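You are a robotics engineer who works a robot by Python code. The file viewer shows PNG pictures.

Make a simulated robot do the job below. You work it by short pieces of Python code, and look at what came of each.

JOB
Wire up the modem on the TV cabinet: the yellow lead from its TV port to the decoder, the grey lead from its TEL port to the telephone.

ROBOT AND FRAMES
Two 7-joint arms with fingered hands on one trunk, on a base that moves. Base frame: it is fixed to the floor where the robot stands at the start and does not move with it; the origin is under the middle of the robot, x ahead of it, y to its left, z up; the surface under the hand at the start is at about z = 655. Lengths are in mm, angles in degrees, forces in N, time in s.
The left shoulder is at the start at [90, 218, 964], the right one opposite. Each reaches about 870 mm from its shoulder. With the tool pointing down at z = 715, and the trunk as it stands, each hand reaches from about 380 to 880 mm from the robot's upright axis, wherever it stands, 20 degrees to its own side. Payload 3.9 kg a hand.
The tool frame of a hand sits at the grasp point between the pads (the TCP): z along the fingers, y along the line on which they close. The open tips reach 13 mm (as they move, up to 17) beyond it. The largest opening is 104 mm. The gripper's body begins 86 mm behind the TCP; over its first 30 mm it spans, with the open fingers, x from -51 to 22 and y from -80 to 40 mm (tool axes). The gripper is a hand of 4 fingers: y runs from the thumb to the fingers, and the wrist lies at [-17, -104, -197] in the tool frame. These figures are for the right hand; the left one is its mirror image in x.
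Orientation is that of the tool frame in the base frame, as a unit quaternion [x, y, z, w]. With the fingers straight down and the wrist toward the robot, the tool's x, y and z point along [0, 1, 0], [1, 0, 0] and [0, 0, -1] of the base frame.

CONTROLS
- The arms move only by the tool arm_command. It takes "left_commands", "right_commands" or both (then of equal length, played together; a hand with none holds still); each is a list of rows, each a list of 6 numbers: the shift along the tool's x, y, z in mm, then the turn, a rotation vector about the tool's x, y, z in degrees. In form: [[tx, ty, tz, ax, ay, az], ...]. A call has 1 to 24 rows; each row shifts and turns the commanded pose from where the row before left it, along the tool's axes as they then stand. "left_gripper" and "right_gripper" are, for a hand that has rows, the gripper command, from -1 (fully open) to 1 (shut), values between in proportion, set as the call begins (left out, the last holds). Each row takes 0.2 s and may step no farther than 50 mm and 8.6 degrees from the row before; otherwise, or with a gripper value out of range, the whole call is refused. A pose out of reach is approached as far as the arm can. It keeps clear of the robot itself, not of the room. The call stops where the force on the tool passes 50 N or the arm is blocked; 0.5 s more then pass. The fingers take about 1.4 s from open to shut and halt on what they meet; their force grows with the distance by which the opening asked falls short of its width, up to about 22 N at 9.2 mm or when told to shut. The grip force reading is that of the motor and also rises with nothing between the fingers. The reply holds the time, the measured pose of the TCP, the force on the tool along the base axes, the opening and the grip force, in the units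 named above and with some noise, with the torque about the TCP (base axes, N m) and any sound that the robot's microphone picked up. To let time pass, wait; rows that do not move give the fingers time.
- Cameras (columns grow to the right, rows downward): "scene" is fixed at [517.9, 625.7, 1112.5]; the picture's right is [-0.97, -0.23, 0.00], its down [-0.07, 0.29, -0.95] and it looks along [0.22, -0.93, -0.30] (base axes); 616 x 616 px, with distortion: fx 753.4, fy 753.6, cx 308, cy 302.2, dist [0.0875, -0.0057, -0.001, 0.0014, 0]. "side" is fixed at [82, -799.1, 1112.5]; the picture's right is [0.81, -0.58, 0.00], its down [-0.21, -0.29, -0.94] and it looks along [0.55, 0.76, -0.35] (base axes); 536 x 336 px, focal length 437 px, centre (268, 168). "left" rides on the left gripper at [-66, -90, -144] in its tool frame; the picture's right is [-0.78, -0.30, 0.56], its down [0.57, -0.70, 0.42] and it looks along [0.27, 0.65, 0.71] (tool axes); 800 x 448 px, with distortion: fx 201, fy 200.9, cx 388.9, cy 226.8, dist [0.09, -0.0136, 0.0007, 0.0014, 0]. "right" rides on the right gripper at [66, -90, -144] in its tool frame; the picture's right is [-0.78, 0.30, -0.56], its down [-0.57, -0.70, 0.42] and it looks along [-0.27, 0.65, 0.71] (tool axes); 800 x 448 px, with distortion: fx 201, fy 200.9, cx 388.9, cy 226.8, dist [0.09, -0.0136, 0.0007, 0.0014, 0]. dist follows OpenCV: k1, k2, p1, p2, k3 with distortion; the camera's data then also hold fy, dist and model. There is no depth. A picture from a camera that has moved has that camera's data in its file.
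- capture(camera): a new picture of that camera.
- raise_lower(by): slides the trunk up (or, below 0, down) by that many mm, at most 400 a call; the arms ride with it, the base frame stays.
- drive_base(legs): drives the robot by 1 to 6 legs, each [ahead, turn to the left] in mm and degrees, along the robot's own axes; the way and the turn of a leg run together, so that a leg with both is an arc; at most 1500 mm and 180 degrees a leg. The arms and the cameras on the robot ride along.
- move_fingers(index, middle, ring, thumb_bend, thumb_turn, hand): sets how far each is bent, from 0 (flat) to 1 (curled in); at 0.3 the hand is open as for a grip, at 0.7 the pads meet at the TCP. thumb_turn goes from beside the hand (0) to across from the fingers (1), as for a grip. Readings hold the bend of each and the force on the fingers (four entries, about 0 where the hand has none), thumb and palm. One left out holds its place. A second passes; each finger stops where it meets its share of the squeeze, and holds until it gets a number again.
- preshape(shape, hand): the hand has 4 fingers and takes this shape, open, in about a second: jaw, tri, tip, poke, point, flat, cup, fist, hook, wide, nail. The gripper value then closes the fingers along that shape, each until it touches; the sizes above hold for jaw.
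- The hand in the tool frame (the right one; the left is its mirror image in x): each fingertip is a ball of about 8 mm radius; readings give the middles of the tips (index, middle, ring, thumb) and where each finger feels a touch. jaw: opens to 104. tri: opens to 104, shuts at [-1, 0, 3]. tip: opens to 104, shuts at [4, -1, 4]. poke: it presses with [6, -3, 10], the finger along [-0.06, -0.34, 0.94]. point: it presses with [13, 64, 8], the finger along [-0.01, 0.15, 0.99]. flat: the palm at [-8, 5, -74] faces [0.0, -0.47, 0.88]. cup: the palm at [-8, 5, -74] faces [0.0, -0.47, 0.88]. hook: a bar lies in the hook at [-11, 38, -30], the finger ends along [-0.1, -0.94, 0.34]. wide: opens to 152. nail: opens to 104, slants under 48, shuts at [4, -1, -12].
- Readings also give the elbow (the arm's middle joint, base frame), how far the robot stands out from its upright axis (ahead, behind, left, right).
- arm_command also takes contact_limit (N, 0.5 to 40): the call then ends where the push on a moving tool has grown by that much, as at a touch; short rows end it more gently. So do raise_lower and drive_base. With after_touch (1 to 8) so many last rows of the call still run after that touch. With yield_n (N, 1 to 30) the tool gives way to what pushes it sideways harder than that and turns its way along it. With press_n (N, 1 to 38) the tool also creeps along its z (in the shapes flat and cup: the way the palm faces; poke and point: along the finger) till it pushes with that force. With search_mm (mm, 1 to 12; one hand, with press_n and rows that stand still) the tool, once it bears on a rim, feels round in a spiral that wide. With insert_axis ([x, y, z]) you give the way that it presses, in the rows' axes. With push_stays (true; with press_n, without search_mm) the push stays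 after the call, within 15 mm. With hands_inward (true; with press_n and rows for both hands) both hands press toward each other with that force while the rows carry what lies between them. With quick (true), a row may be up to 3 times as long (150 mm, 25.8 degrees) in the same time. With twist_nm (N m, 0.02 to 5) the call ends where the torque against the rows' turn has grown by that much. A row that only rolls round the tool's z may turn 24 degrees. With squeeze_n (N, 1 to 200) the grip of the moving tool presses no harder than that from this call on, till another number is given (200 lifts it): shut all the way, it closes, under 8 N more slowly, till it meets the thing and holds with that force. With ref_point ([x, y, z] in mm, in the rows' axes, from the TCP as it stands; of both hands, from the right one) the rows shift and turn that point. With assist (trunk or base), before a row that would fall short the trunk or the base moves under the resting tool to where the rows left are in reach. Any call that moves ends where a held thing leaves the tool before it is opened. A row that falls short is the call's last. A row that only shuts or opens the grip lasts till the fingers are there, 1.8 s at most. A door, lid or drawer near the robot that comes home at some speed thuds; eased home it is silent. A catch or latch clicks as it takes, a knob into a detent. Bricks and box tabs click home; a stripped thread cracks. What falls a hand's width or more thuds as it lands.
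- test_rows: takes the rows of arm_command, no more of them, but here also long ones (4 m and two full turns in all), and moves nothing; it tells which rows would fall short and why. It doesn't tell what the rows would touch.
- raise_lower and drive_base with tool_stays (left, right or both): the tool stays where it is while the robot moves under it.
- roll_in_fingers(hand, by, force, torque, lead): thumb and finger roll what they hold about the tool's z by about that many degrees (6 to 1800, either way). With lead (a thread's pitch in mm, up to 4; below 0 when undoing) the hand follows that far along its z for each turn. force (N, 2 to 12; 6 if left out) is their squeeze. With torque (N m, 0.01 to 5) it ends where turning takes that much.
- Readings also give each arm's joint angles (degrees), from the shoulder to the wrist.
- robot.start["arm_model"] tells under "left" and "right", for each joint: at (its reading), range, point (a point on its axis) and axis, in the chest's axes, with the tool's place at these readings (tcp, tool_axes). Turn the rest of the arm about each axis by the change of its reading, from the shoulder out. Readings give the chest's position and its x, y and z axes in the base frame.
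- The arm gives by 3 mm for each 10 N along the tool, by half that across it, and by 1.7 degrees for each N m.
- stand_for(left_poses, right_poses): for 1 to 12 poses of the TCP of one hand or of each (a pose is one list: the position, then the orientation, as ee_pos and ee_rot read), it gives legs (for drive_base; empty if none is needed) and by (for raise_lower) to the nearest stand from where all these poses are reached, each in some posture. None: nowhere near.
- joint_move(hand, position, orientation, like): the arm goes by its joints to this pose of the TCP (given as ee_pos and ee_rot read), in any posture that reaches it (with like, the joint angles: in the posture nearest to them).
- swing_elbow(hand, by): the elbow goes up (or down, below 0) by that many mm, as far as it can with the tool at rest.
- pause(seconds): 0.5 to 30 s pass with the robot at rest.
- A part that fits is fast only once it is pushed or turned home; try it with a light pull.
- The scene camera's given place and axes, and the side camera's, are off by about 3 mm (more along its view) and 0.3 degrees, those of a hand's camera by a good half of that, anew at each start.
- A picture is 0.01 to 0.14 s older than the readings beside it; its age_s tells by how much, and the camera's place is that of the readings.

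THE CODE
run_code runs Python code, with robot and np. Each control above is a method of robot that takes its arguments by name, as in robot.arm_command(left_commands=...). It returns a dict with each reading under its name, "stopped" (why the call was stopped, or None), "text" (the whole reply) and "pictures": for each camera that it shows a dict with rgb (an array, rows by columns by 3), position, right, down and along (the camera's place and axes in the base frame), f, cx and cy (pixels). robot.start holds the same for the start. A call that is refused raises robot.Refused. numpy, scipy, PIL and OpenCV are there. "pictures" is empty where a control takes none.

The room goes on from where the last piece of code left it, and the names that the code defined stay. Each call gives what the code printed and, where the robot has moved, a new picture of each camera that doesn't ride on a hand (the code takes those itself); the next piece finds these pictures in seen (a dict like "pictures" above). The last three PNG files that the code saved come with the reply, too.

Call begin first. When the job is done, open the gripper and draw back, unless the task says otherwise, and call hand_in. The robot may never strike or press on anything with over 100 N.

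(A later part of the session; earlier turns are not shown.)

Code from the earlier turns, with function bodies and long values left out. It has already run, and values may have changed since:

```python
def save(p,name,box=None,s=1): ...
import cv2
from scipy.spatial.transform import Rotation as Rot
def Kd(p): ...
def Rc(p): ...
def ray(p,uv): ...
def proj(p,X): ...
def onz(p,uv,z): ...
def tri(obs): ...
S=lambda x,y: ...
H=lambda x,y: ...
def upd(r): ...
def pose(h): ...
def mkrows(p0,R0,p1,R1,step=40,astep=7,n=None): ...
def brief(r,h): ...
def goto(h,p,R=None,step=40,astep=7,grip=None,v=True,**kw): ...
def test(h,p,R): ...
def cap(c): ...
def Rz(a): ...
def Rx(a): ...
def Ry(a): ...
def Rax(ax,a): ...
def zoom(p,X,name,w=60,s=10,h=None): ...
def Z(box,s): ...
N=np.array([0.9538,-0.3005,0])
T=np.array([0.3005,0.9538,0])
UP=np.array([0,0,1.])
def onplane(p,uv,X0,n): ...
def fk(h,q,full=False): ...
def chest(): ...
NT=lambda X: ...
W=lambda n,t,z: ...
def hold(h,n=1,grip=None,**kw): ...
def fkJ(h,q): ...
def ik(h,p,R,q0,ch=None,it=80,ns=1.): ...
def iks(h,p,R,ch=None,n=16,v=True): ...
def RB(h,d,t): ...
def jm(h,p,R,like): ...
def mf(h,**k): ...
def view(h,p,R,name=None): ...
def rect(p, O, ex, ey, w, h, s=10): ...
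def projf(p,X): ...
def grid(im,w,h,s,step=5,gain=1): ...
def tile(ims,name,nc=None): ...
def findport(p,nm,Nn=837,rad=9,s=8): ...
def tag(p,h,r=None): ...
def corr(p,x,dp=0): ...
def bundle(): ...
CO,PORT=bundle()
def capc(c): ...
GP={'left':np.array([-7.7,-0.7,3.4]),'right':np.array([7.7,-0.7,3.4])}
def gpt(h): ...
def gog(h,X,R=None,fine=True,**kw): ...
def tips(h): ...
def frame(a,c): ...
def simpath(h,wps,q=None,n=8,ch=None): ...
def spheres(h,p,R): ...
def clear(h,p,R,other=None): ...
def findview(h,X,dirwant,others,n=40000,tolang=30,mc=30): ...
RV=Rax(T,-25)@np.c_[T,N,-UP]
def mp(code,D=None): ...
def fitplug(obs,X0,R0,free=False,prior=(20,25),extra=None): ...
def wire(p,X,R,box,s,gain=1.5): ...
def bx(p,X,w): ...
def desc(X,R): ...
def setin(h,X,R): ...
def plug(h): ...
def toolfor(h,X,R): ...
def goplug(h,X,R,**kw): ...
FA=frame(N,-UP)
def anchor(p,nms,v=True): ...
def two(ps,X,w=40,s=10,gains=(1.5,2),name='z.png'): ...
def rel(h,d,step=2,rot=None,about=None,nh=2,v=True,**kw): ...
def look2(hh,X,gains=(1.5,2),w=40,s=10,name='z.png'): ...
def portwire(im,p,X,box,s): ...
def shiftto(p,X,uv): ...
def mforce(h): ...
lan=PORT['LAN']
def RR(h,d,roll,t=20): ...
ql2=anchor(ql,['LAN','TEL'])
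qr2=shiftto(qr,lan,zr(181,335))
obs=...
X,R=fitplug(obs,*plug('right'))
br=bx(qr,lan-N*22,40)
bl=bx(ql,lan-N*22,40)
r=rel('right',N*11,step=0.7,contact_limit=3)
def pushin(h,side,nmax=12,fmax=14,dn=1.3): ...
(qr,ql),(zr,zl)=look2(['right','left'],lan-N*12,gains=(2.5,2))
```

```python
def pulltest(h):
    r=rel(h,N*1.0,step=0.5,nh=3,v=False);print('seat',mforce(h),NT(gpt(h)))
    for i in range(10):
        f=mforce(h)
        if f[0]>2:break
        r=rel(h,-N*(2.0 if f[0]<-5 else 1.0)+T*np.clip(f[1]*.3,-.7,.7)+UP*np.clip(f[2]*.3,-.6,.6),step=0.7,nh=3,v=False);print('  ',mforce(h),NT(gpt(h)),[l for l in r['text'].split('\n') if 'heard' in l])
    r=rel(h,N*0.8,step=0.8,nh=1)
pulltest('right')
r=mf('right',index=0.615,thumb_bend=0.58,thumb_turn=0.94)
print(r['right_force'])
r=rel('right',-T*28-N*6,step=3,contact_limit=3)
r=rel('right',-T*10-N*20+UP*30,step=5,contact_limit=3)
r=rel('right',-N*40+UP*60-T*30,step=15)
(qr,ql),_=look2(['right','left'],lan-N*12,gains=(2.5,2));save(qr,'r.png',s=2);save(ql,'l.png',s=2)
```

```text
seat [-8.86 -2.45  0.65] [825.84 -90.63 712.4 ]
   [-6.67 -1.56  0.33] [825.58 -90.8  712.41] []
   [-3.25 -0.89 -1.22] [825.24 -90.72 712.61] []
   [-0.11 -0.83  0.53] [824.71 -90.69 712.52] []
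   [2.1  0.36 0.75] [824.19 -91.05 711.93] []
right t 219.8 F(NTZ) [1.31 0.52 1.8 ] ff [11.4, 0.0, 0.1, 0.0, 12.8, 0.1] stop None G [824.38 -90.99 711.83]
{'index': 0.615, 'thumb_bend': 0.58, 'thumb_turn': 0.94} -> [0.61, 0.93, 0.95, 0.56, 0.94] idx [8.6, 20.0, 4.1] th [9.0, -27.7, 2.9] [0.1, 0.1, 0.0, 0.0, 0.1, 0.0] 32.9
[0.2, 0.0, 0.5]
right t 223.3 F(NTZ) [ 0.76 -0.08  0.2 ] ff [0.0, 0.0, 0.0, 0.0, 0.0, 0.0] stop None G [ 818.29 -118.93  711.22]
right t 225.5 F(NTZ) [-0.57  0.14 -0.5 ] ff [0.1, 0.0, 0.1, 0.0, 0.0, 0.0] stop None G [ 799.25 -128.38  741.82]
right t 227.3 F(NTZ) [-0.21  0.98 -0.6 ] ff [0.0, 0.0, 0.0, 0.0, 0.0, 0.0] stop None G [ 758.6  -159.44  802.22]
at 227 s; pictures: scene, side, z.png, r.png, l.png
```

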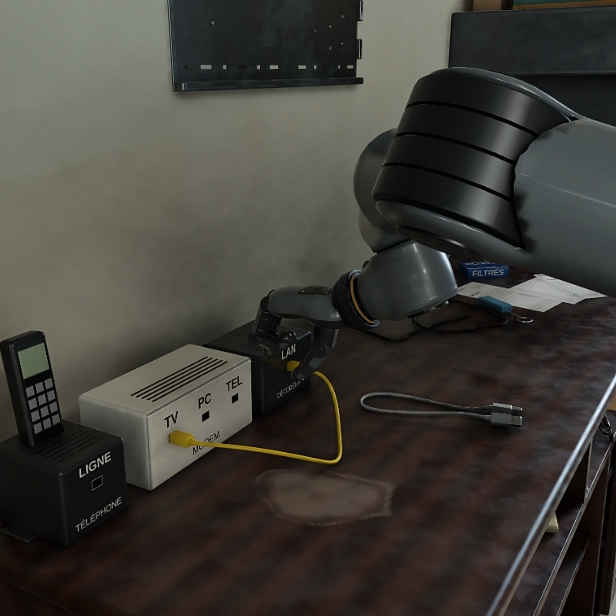

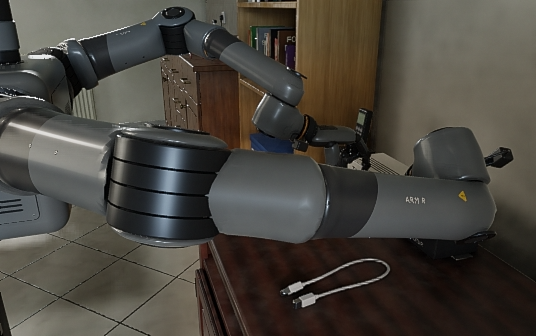

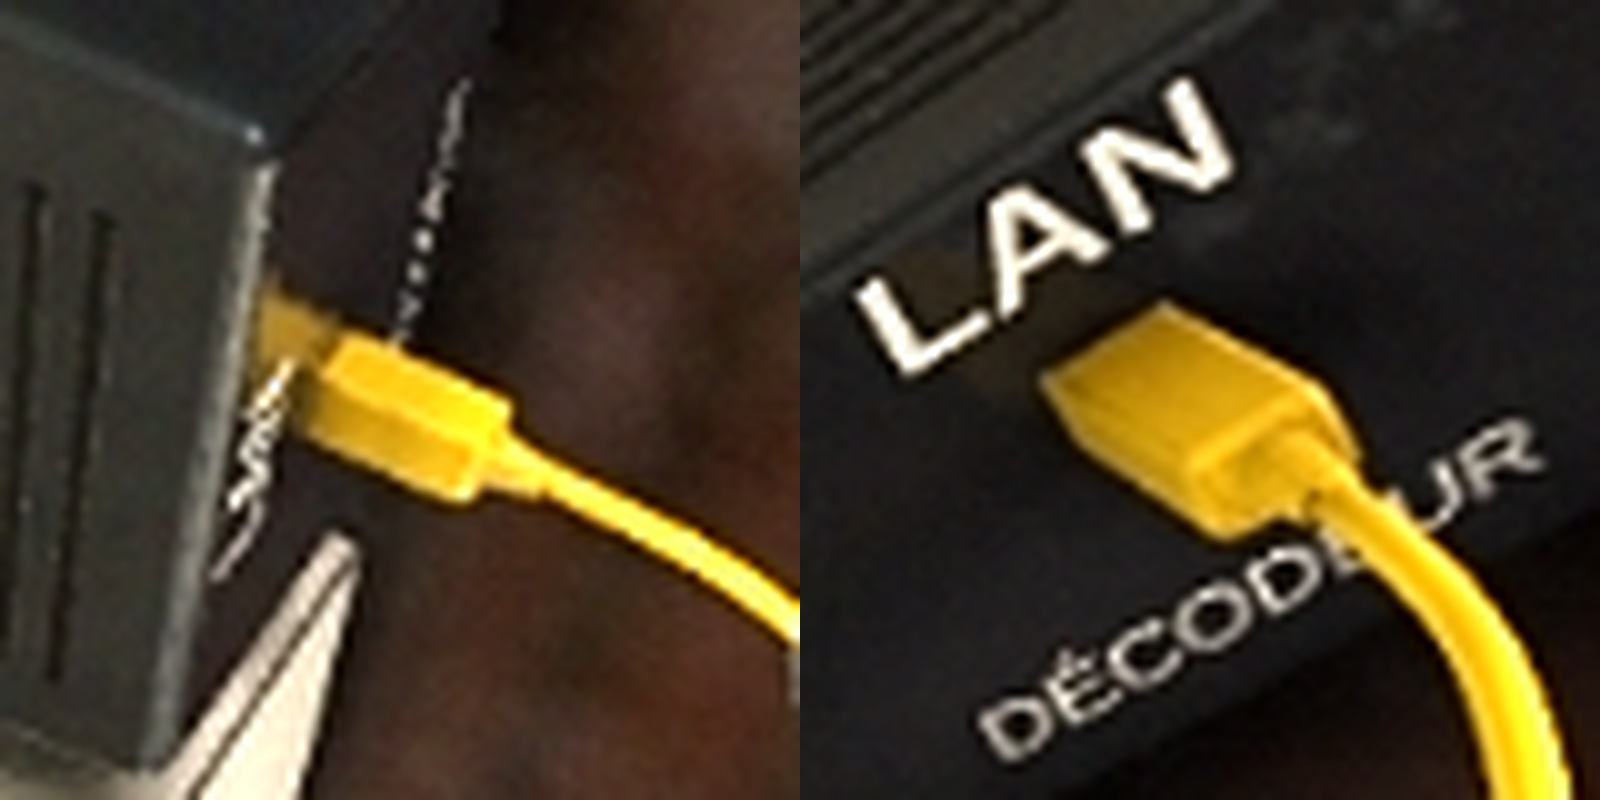

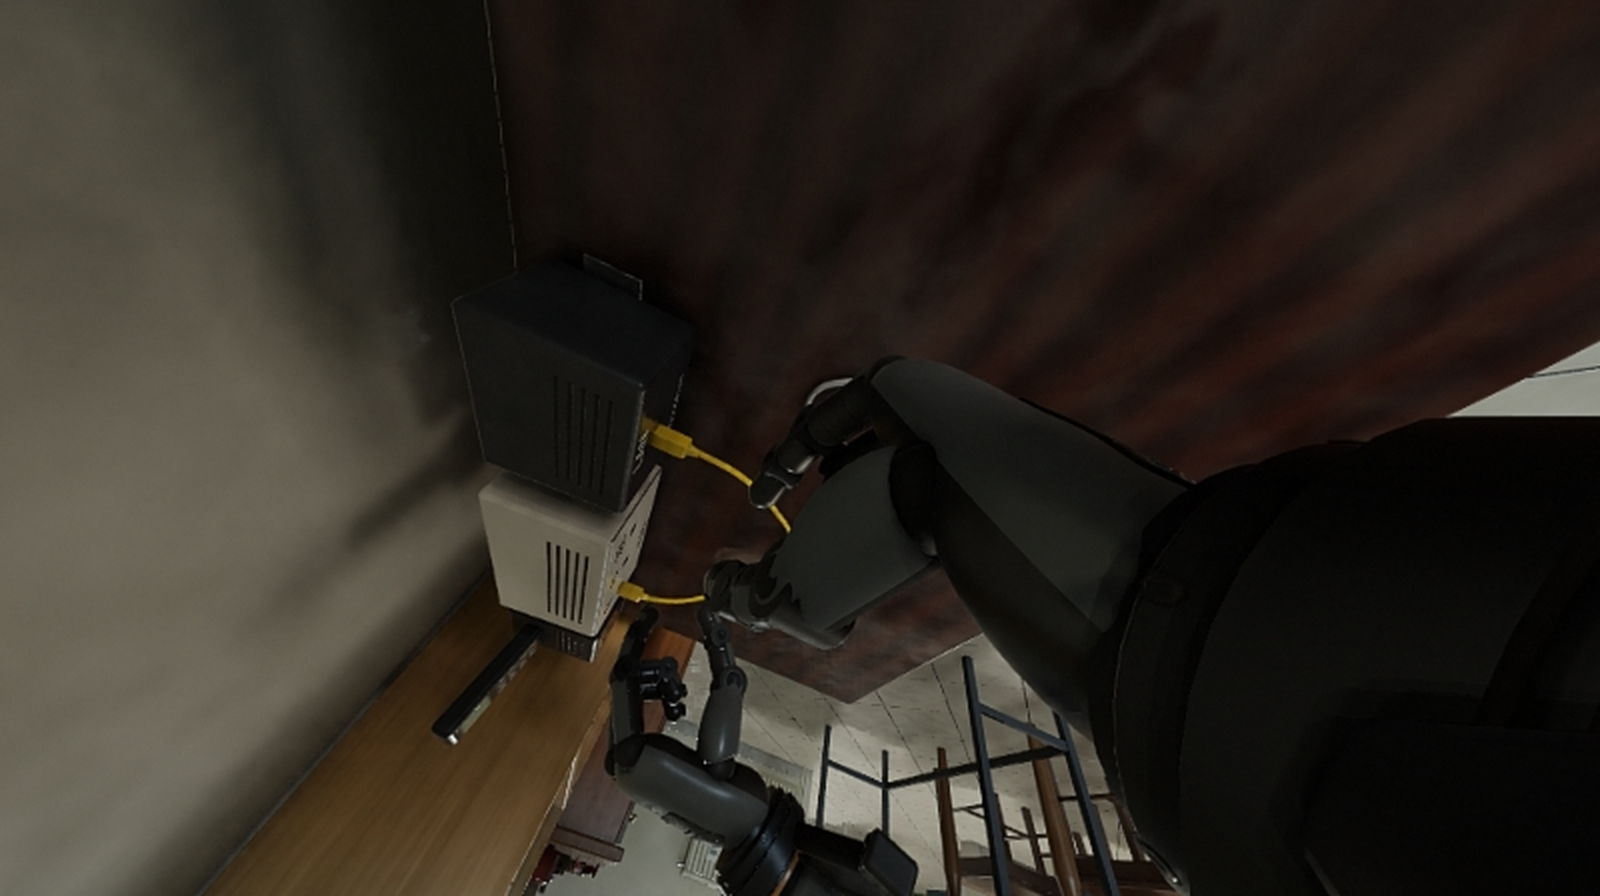

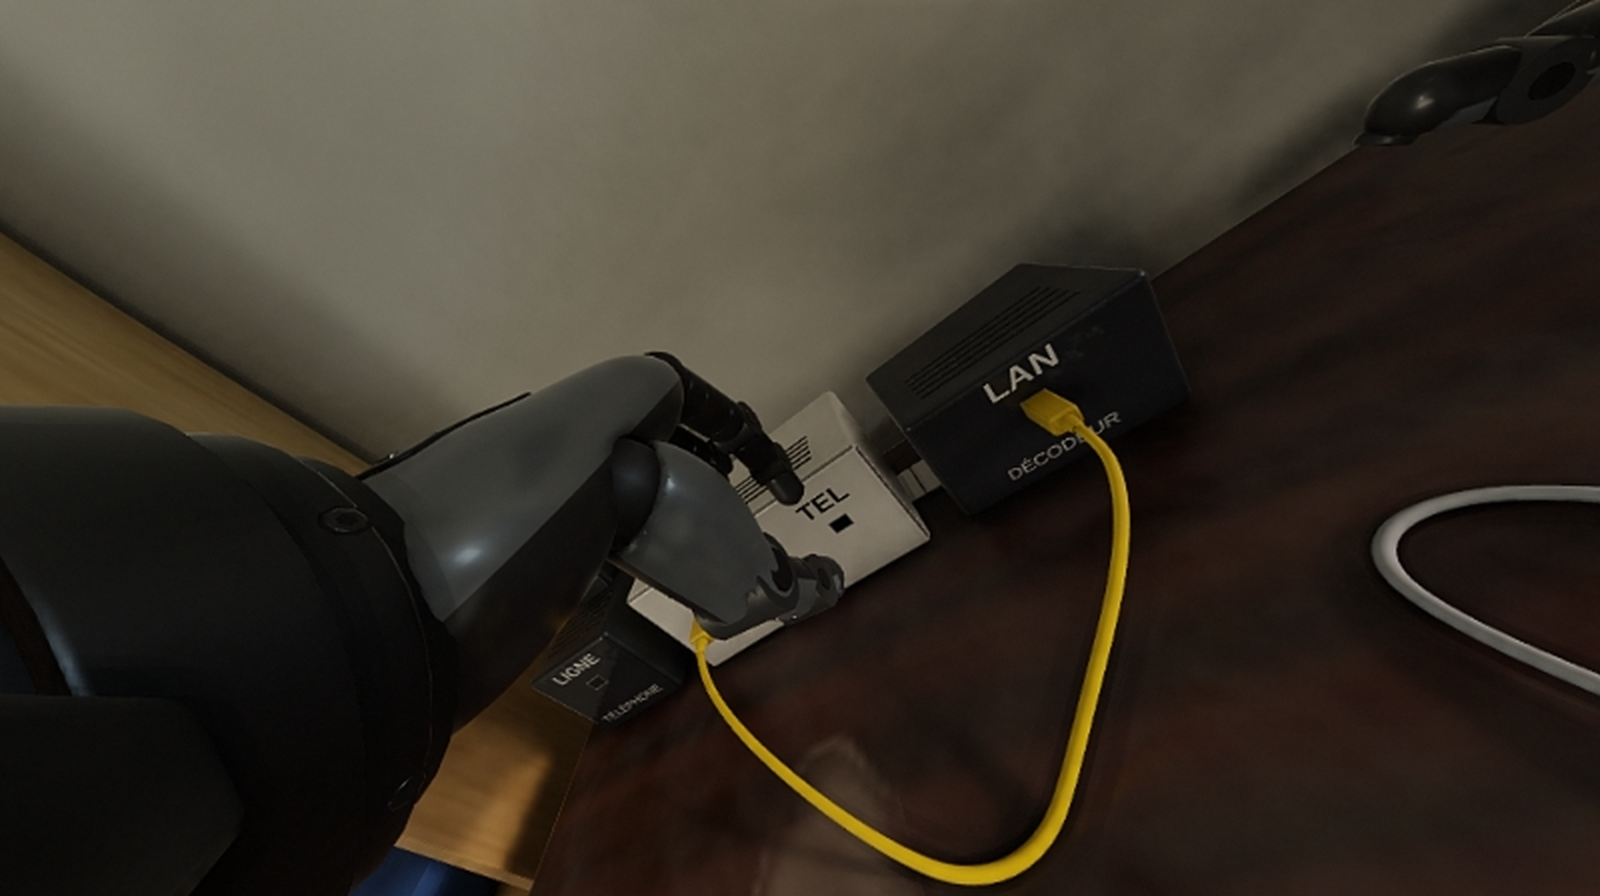

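```python
r=gog('left',W(720,200,860),RV,fine=False)
R0_=np.c_[T,N,-UP]
simpath('right',[(W(680,-230,830),Rot.from_matrix(np.array([pose('right')[1],R0_])).mean().as_matrix()),(W(640,-240,740),R0_)])
r=gog('right',W(680,-230,830),Rot.from_matrix(np.array([pose('right')[1],R0_])).mean().as_matrix(),fine=False)
r=gog('right',W(650,-235,730),R0_,step=25);print(r['right_joint angles'])
qr=capc('right');save(qr,'r.png',s=2);s=capc('scene');sd=capc('side')
tile([grid(rect(qr,W(560,-175,668),-T,N,50,50,8),50,50,8,gain=1.5)],'z.png')
two([qr,s],W(560,-175,662),w=50,s=8,gains=(1.5,1.8),name='z2.png');
```

```text
left t 228.7 pos [747.4, -17.8, 865.2] F [0.1, -0.5, -0.1] T [0.03, 0.03, 0.04] open 31.2 gf 0.2 stop None
  G [745.84 -25.38 861.82] NT [719.01 199.92 861.82]
[  74.   88.  -74.   80.  -64.   72. -122.] minmargin 43 err 0.0 elbow [ 297. -416. 1016.] wrist [ 630. -334. 1025.]
[  67.   98.  -72.  108. -100.   47. -145.] minmargin 27 err 0.0 elbow [ 249. -432. 1022.] wrist [ 536. -265.  940.]
right t 231.1 pos [573.5, -429.8, 827.2] F [-1.5, 0.1, 0.4] T [-0.02, -0.02, 0.0] open 32.2 gf 0.1 stop None
  G [ 580.04 -424.52  828.  ] NT [ 680.81 -230.6   828.  ]
right t 235.0 pos [548.1, -427.5, 733.9] F [0.5, 0.3, -0.5] T [0.01, -0.02, 0.0] open 32.2 gf 0.1 stop None
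  G [ 549.71 -419.95  730.48] NT [ 650.51 -235.36  730.48]
[75.7, 95.4, -82.9, 106.4, -101.2, 44.3, -143.0]
at 235 s; pictures: scene, side, r.png, z.png, z2.png
```

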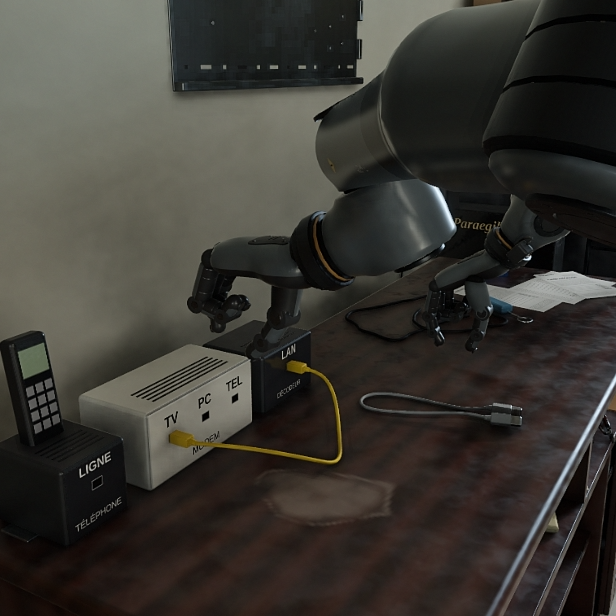

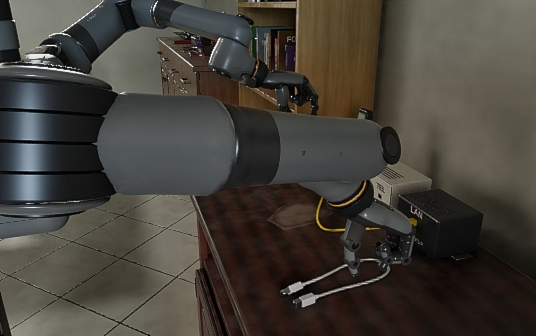

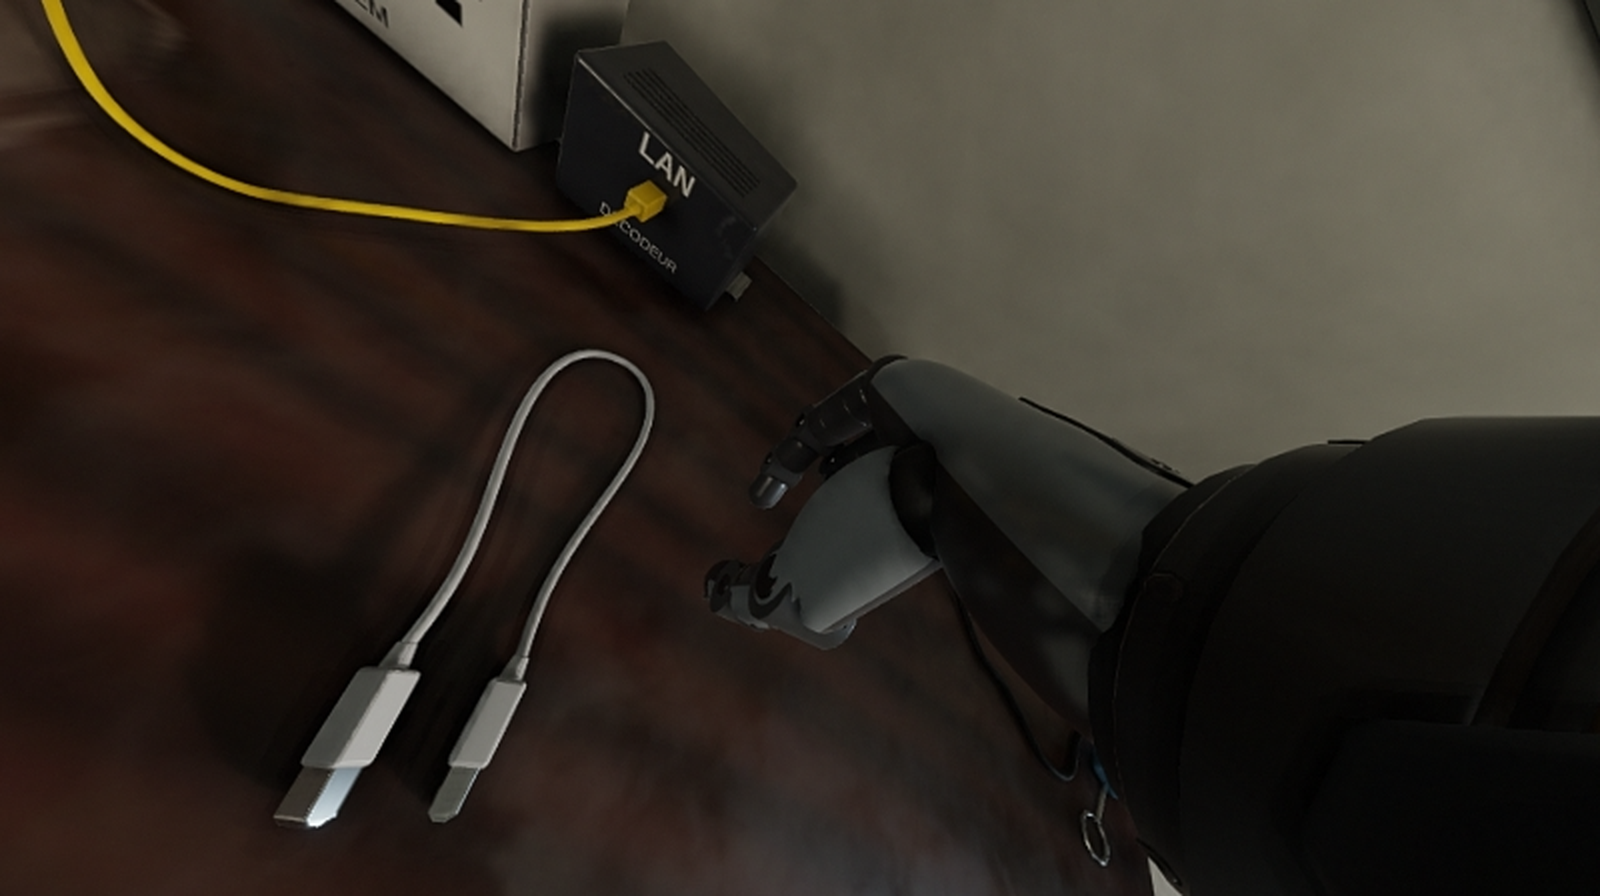

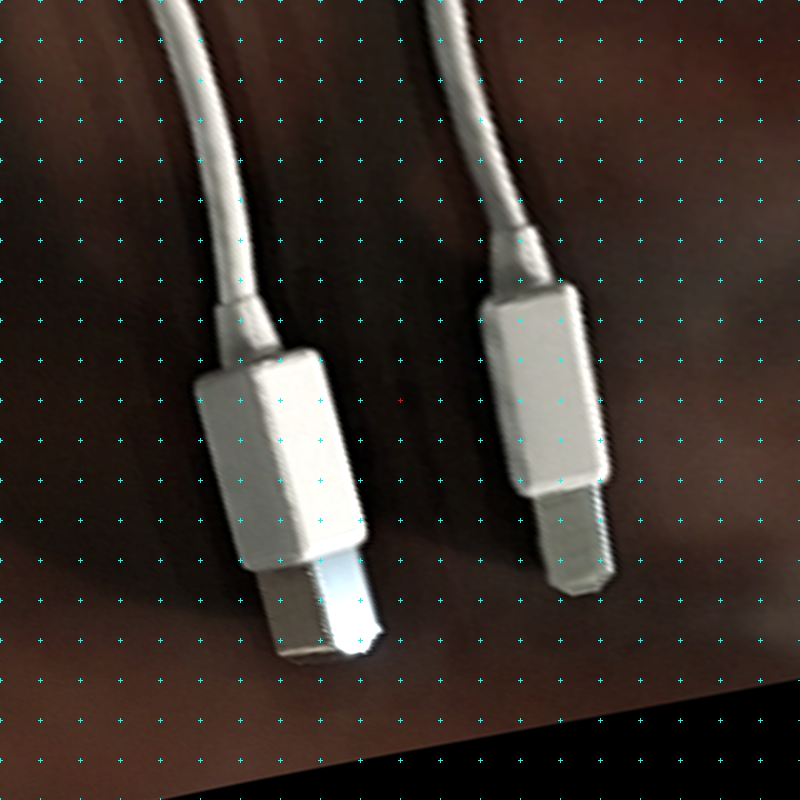

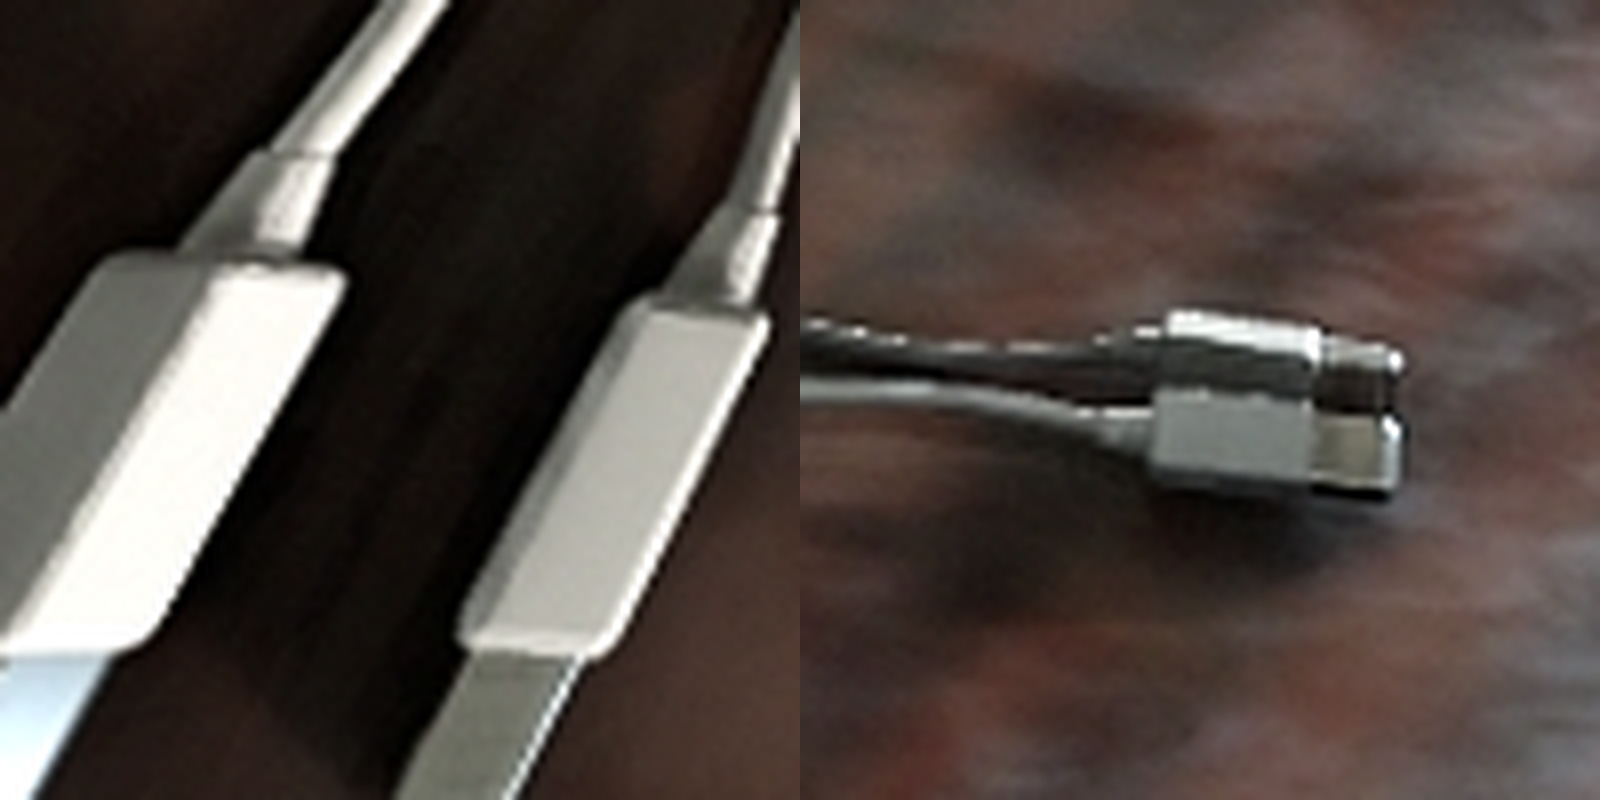

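```python
def ymask(p):
    hsv=cv2.cvtColor(p['rgb'],cv2.COLOR_RGB2HSV);return ((hsv[...,0]>18)&(hsv[...,0]<34)&(hsv[...,1]>170)&(hsv[...,2]>70)).astype(np.uint8)
dt=cv2.distanceTransform(1-ymask(ql),cv2.DIST_L2,3)
m=ymask(s);ys,xs=np.nonzero(m);YC=[]
for x,y in list(zip(xs,ys))[::12]:
    o,v=ray(s,(float(x),float(y)));zs=np.arange(655,715,0.5);Xs=o+v*((zs-o[2])/v[2])[:,None]
    uv=projf(ql,Xs);ok=(uv[:,0]>0)&(uv[:,0]<799)&(uv[:,1]>0)&(uv[:,1]<447)&(Xs@N<838)
    if ok.any():
        dd=np.where(ok,dt[np.clip(uv[:,1].round().astype(int),0,447),np.clip(uv[:,0].round().astype(int),0,799)],99)
        if dd.min()<1:YC.append(Xs[dd<1].mean(0))
YC=np.array(YC);YC=YC[np.argsort(YC@T)];print(np.array([NT(x) for x in YC[::4]]).round().tolist())
tel=PORT['TEL']
for t in (16,22,28):
    Rr=FA@frame([np.cos(np.radians(t)),-0.04,np.sin(np.radians(t))],[0,1,0.13]).T
    for back in (14,45):
        Xs,rad=spheres('right',tel-N*back-Rr@np.array([8,4.5,7]),Rr)
        D=np.linalg.norm(Xs[:,None]-YC[None],axis=2)-rad[:,None];print(t,back,D.min(1).round(),NT(YC[D.min(0).argmin()]))
```

```text
[[828.0, -91.0, 697.0], [833.0, -90.0, 712.0], [822.0, -89.0, 711.0], [806.0, -87.0, 705.0], [787.0, -85.0, 702.0], [775.0, -79.0, 704.0], [748.0, -58.0, 692.0], [727.0, -29.0, 680.0], [702.0, 13.0, 675.0], [692.0, 29.0, 660.0], [699.0, 68.0, 667.0], [709.0, 84.0, 678.0], [724.0, 102.0, 688.0], [736.0, 116.0, 693.0], [746.0, 125.0, 695.0], [755.0, 132.0, 698.0], [767.0, 142.0, 702.0], [779.0, 149.0, 706.0], [790.0, 155.0, 706.0], [813.0, 159.0, 709.0], [803.0, 161.0, 705.0], [823.0, 163.0, 713.0], [820.0, 166.0, 701.0], [825.0, 167.0, 708.0]]
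16 14 [102.  86.  70.  29.  60.  44.  11.  95.  78.  49.  -5.  21.  58.  90.  83.  87.] [774.58 -79.31 703.75]
16 45 [81. 62. 45. 12. 36. 17. -4. 82. 71. 46. -6. 29. 67. 99. 82. 95.] [752.82 -62.75 695.75]
22 14 [101.  85.  66.  28.  60.  45.  11.  95.  79.  50.  -5.  24.  59.  91.  82.  89.] [752.82 -62.75 695.75]
22 45 [ 81.  60.  42.   6.  35.  17.  -3.  81.  71.  46.  -1.  32.  73. 104.  85.  97.] [720.94 -21.27 677.25]
28 14 [101.  84.  64.  25.  60.  46.  11.  96.  81.  52.  -4.  27.  63.  94.  82.  94.] [752.82 -62.75 695.75]
28 45 [ 80.  59.  40.   1.  35.  18.  -0.  79.  71.  48.   3.  36.  76. 109.  90.  99.] [720.94 -21.27 677.25]
at 235 s; pictures: none, as the robot has not moved
```

```python
dg=-0.984*N-0.176*T;dg/=np.linalg.norm(dg)
G2=W(561.3,-193.7,666);Rg=RB('right',dg,20)
r=mf('right',index=0.62,thumb_bend=0.62,thumb_turn=0.94)
wp=[(W(660,-200,770),RB('right',N,20)),(W(630,-190,750),RB('right',-T,20)),(G2+UP*45,Rg)]
simpath('right',wp+[(G2,Rg)])
iks('right',G2-Rg@GP['right'],Rg);
```

```text
{'index': 0.62, 'thumb_bend': 0.62, 'thumb_turn': 0.94} -> [0.62, 0.93, 0.95, 0.62, 0.96] idx [7.3, 19.2, 4.6] th [8.3, -21.2, 4.4] [0.0, 0.0, 0.1, 0.0, 0.0, 0.0] 24.2
[  91.   71.  -87.  105. -115.   99.  -33.] minmargin 16 err 0.0 elbow [ 371. -362. 1038.] wrist [569. -96. 949.]
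[  98.   45. -114.   58.  -58.  112.   29.] minmargin 3 err 0.0 elbow [ 445. -254. 1029.] wrist [734. -99. 929.]
[ 78.  74. -99.  77. -36.  83.  91.] minmargin 4 err 0.0 elbow [ 357. -385.  991.] wrist [ 670. -280.  890.]
[ 69.  70. -90.  74. -41.  82.  90.] minmargin 32 err 0.0 elbow [ 360. -384.  955.] wrist [ 670. -280.  845.]
   [ 65.  70. -84.  73. -44.  84.  92.] margin 31 elbow NT [ 358. -386.  943.]
   [ 52.  68. -53.  91. 123. -89. -63.] margin 26 elbow NT [ 343. -393.  912.]
   [106.  -5. 138.  92.  78. 105.  25.] margin 9 elbow NT [447. -51. 997.]
at 236 s; pictures: scene, side
```

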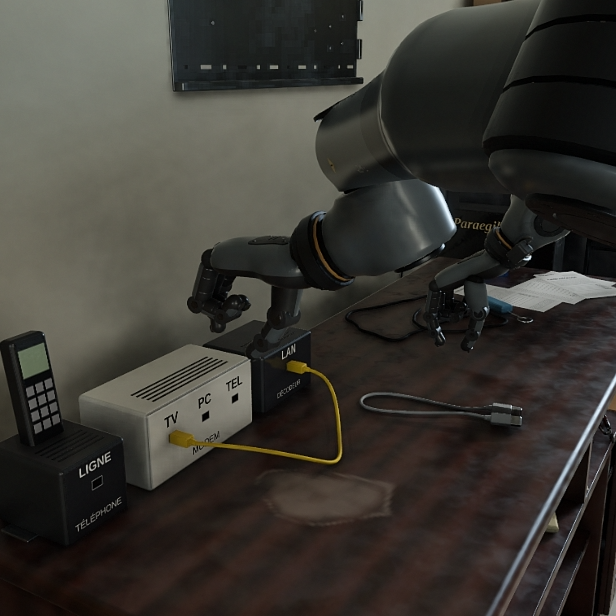

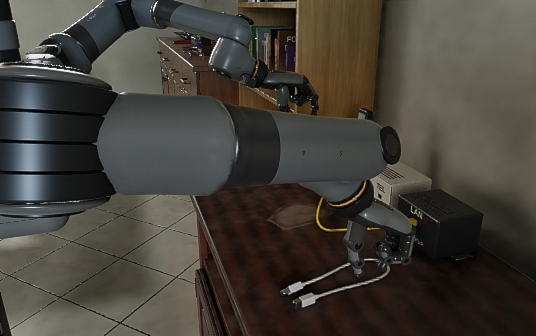

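```python
wp=[(W(660,-200,770),RR('right',N,20)),(W(630,-190,750),RR('right',-T,25))]
for X,R in wp:
    r=gog('right',X,R,fine=False);assert not r['stopped']
r=gog('right',G2+UP*45,Rg,step=20);print(r['right_joint angles'])
qr=capc('right');save(qr,'r.png',s=2)
tile([grid(rect(qr,W(561.3,-193.7,668.3),dg,np.cross(UP,dg),40,45,10),40,45,10,gain=1.2)],'z.png')
```

```text
right t 239.1 pos [562.5, -388.0, 770.2] F [0.4, 0.6, 0.2] T [-0.02, -0.02, -0.01] open 24.2 gf 0.1 stop None
  G [ 570.77 -389.69  769.92] NT [ 661.5  -200.17  769.92]
right t 242.1 pos [544.6, -362.3, 749.2] F [-0.3, -0.2, 0.0] T [0.0, -0.03, 0.01] open 24.2 gf 0.0 stop None
  G [ 542.87 -370.56  748.98] NT [ 629.14 -190.31  748.98]
right t 246.4 pos [486.1, -352.3, 710.7] F [0.4, -0.1, -0.7] T [-0.01, 0.0, 0.02] open 24.2 gf 0.1 stop None
  G [ 477.68 -351.9   710.15] NT [ 561.36 -192.1   710.15]
[60.0, 70.8, -70.3, 74.9, -49.8, 90.7, 98.0]
at 246 s; pictures: scene, side, r.png, z.png
```

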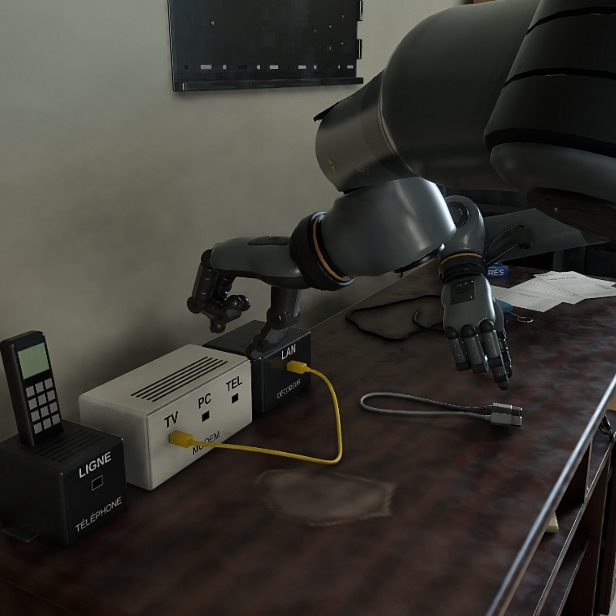

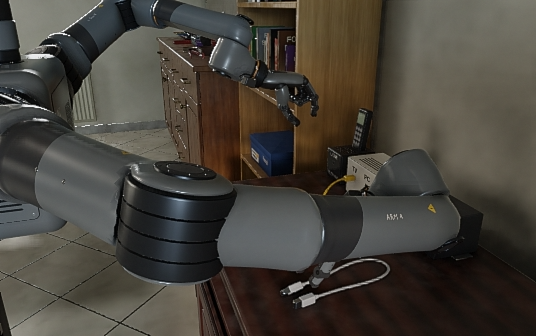

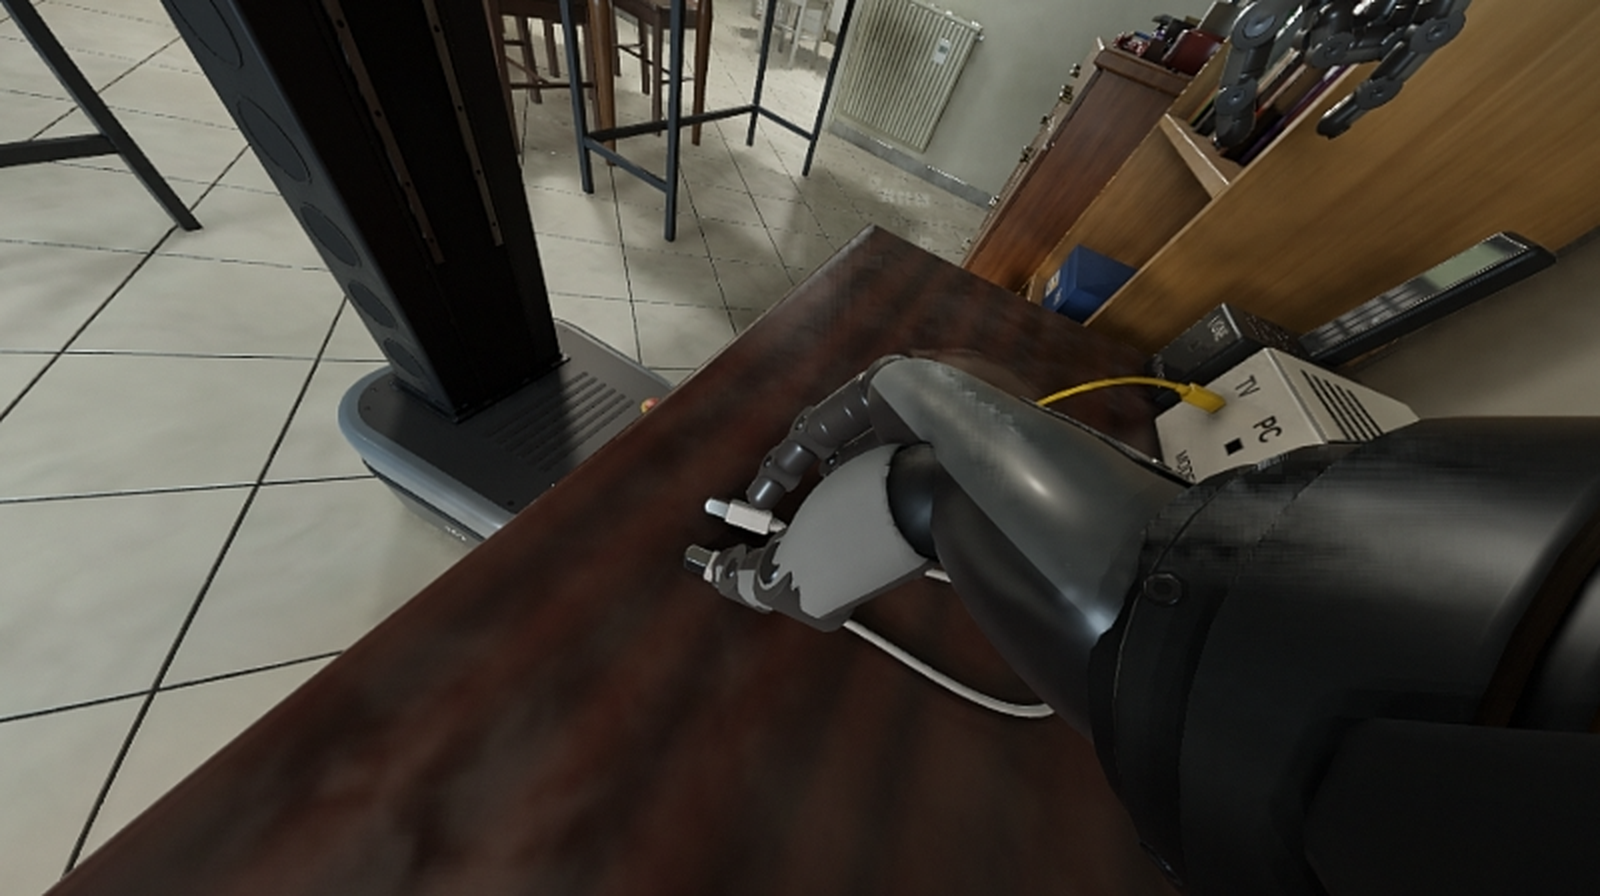

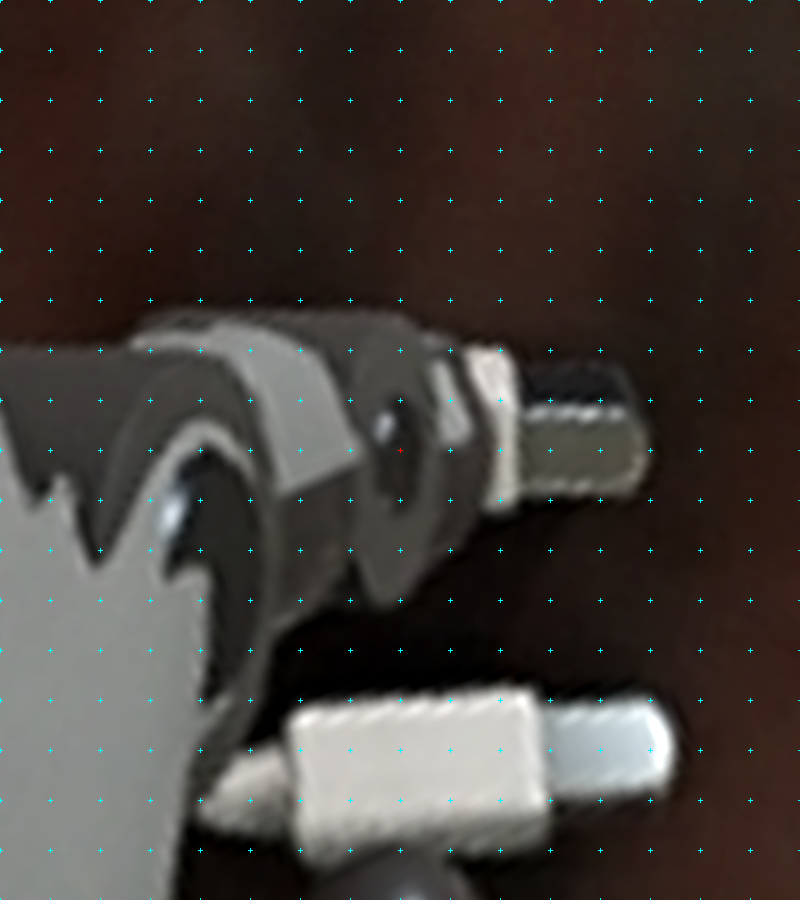

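```python
G2g=G2-dg*2.8+np.cross(UP,dg)*3.2
r=gog('right',G2g+UP*16,Rg,step=8)
q0=capc('right')
r=rel('right',-UP*20,step=1,contact_limit=1.8,nh=0)
print(r.get('right_touch'),tips('right')[:,2])
q=capc('right');two([q0,q],gpt('right'),w=50,s=8,gains=(1.3,1.3));
```

```text
right t 249.1 pos [487.1, -357.5, 682.4] F [0.6, 0.3, 0.4] T [-0.02, 0.03, -0.01] open 24.2 gf 0.0 stop None
  G [ 478.68 -357.1   681.85] NT [ 563.87 -196.76  681.85]
right t 253.4 F(NTZ) [-0.06  0.19 -0.1 ] ff [0.1, 0.1, 0.0, 0.0, 0.0, 0.1] stop stopped in row 19 (right hand): the force on the tool changed by as much as was asked; the commanded pose now lies on the row's line, as far along as the tool got G [ 564.29 -196.73  666.55]
None [665.35 667.07]
at 253 s; pictures: scene, side, z.png
```

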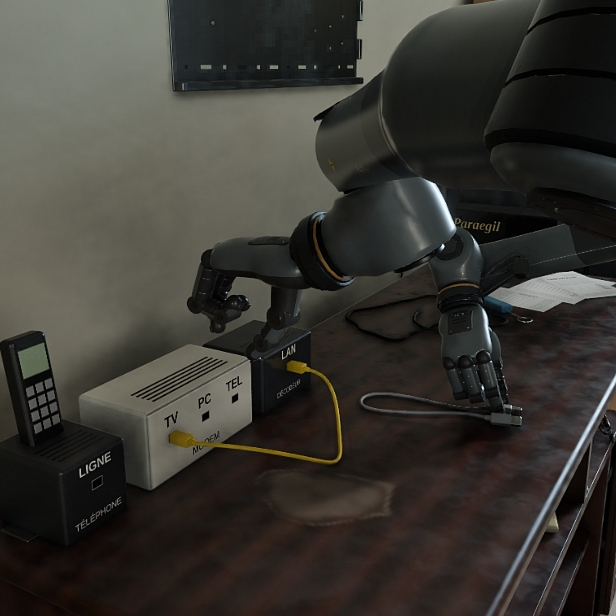

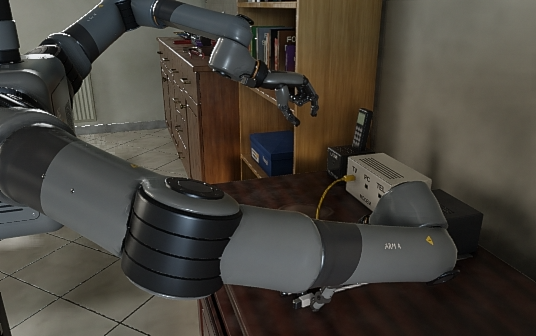

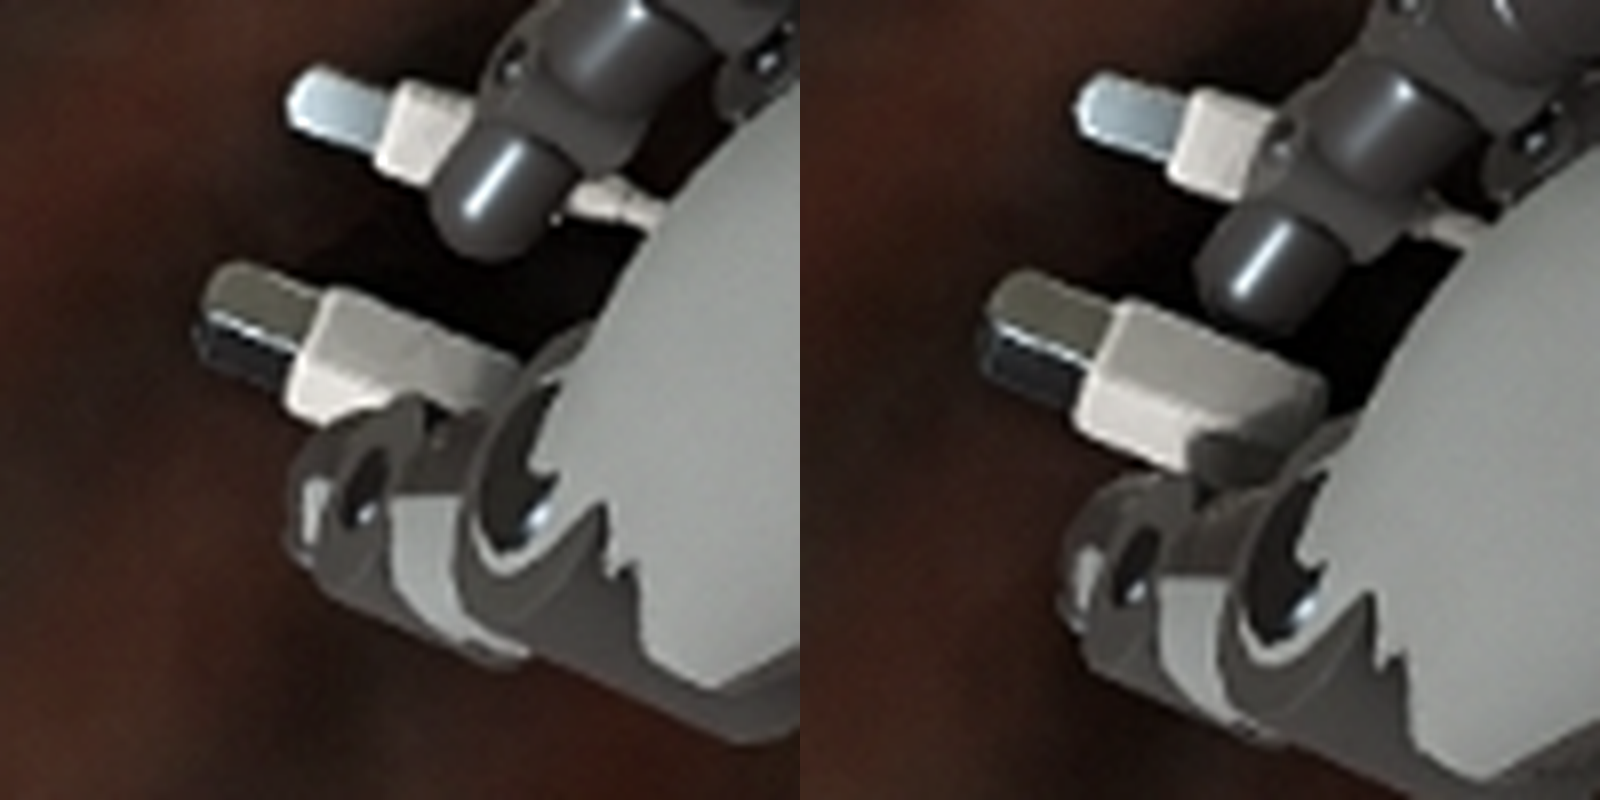

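```python
r=mf('right',index=0.63,thumb_bend=0.655,thumb_turn=0.94);print(r['right_force'],r.get('right_touch'))
if max(r['right_finger forces'])<0.5:
    r=rel('right',-UP*1.5,step=0.5,contact_limit=1.5,nh=0);print(r.get('right_touch'),tips('right')[:,2])
r=mf('right',index=0.78,thumb_bend=0.78,thumb_turn=0.94);print(r['right_force'],r.get('right_touch'),tips('right')[:,2])
q0=capc('right')
r=rel('right',UP*35,step=4);print(r['right_fingertips'],r.get('right_touch'))
q=capc('right');two([q0,q],gpt('right')-UP*10,w=50,s=8,gains=(1.3,1.3));
hd=lambda a:np.cos(np.radians(a))*N+np.sin(np.radians(a))*T
RAr=FA@frame([0.96,-0.03,0.29],[-0.01,0.99,0.14]).T
wp=[(W(590,-245,730),RR('right',hd(-130),20)),(W(670,-260,760),RR('right',hd(-80),50)),(W(735,-190,780),RR('right',hd(-35),80)),(W(745,-60,785),RAr),(W(755,42,760),RAr)]
simpath('right',wp)
lo=spheres('left',*pose('left'))
for X,R in wp:print(clear('right',X-R@GP['right'],R,lo))
simpath('right',wp[:1]+[(W(824,42,712),RAr)],q=np.array([60,45,-63,41,-51,65,-79.]),n=1)
```

```text
{'index': 0.63, 'thumb_bend': 0.655, 'thumb_turn': 0.94} -> [0.63, 0.93, 0.95, 0.65, 0.96] idx [8.0, 17.2, 4.3] th [7.5, -16.8, 3.3] [0.1, 0.0, 0.1, 0.0, 0.5, 0.1] 16.9
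[-0.2, 0.3, 0.2] [None, None, None, [2.3, -17.7, 13.3]]
{'index': 0.78, 'thumb_bend': 0.78, 'thumb_turn': 0.94} -> [0.68, 0.93, 0.95, 0.68, 0.96] idx [8.5, 12.4, 2.9] th [7.9, -10.6, 2.9] [10.6, 0.1, 0.0, 0.0, 10.5, 0.0] 7.8
[0.3, 0.3, 0.5] [[7.3, 8.0, 3.5], None, None, [9.1, -4.8, 3.1]] [667.24 666.96]
right t 258.0 F(NTZ) [-0.48 -0.15 -0.1 ] ff [10.2, 0.1, 0.0, 0.0, 10.1, 0.0] stop None G [ 564.51 -196.45  701.85]
[[7.3, 13.6, 1.5], [-10.2, -4.1, -45.0], [-30.7, -7.3, -54.7], [9.9, -9.9, 2.8]] [[10.1, 7.9, 3.1], None, None, [10.4, -3.0, 3.1]]
[ 84.  68. -93.  77. -67.  98.  72.] minmargin 17 err 0.0 elbow [ 382. -359. 1006.] wrist [ 677. -198.  934.]
[ 89.  82. -92. 101. -96.  75.  43.] minmargin 19 err 0.0 elbow [ 329. -394. 1039.] wrist [ 584. -182.  955.]
[ 65.  91. -78. 101. -71.  30. -21.] minmargin 38 err 0.0 elbow [ 279. -427. 1000.] wrist [ 569. -268.  913.]
[ 61.  68. -67.  79. -51.  54. -66.] minmargin 45 err 0.0 elbow [ 360. -382.  936.] wrist [ 667. -228.  915.]
[ 65.  55. -70.  76. -59.  48. -57.] minmargin 62 err 0.0 elbow [ 404. -333.  917.] wrist [ 677. -126.  890.]
{'table': np.float64(61.210212929748764), 'dev': np.float64(200.37514693731447), 'hand': np.float64(268.2136834202658)}
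{'table': np.float64(75.27187892796917), 'dev': np.float64(191.53613248670024), 'hand': np.float64(237.54633821245966)}
{'table': np.float64(72.02034270746412), 'dev': np.float64(106.16612660339776), 'hand': np.float64(325.60654764504727)}
{'table': np.float64(75.58994125785182), 'dev': np.float64(84.19848070716253), 'hand': np.float64(242.9061665201662)}
{'table': np.float64(50.58994125785182), 'dev': np.float64(69.46949188427487), 'hand': np.float64(162.1980985839277)}
[ 82.  68. -89.  77. -69.  99.  73.] minmargin 16 err 0.0 elbow [ 382. -361.  999.] wrist [ 677. -198.  934.]
[ 64.  38. -64.  48. -60.  55. -70.] minmargin 46 err 0.0 elbow [ 433. -264.  875.] wrist [ 746. -126.  842.]
at 258 s; pictures: scene, side, z.png
```

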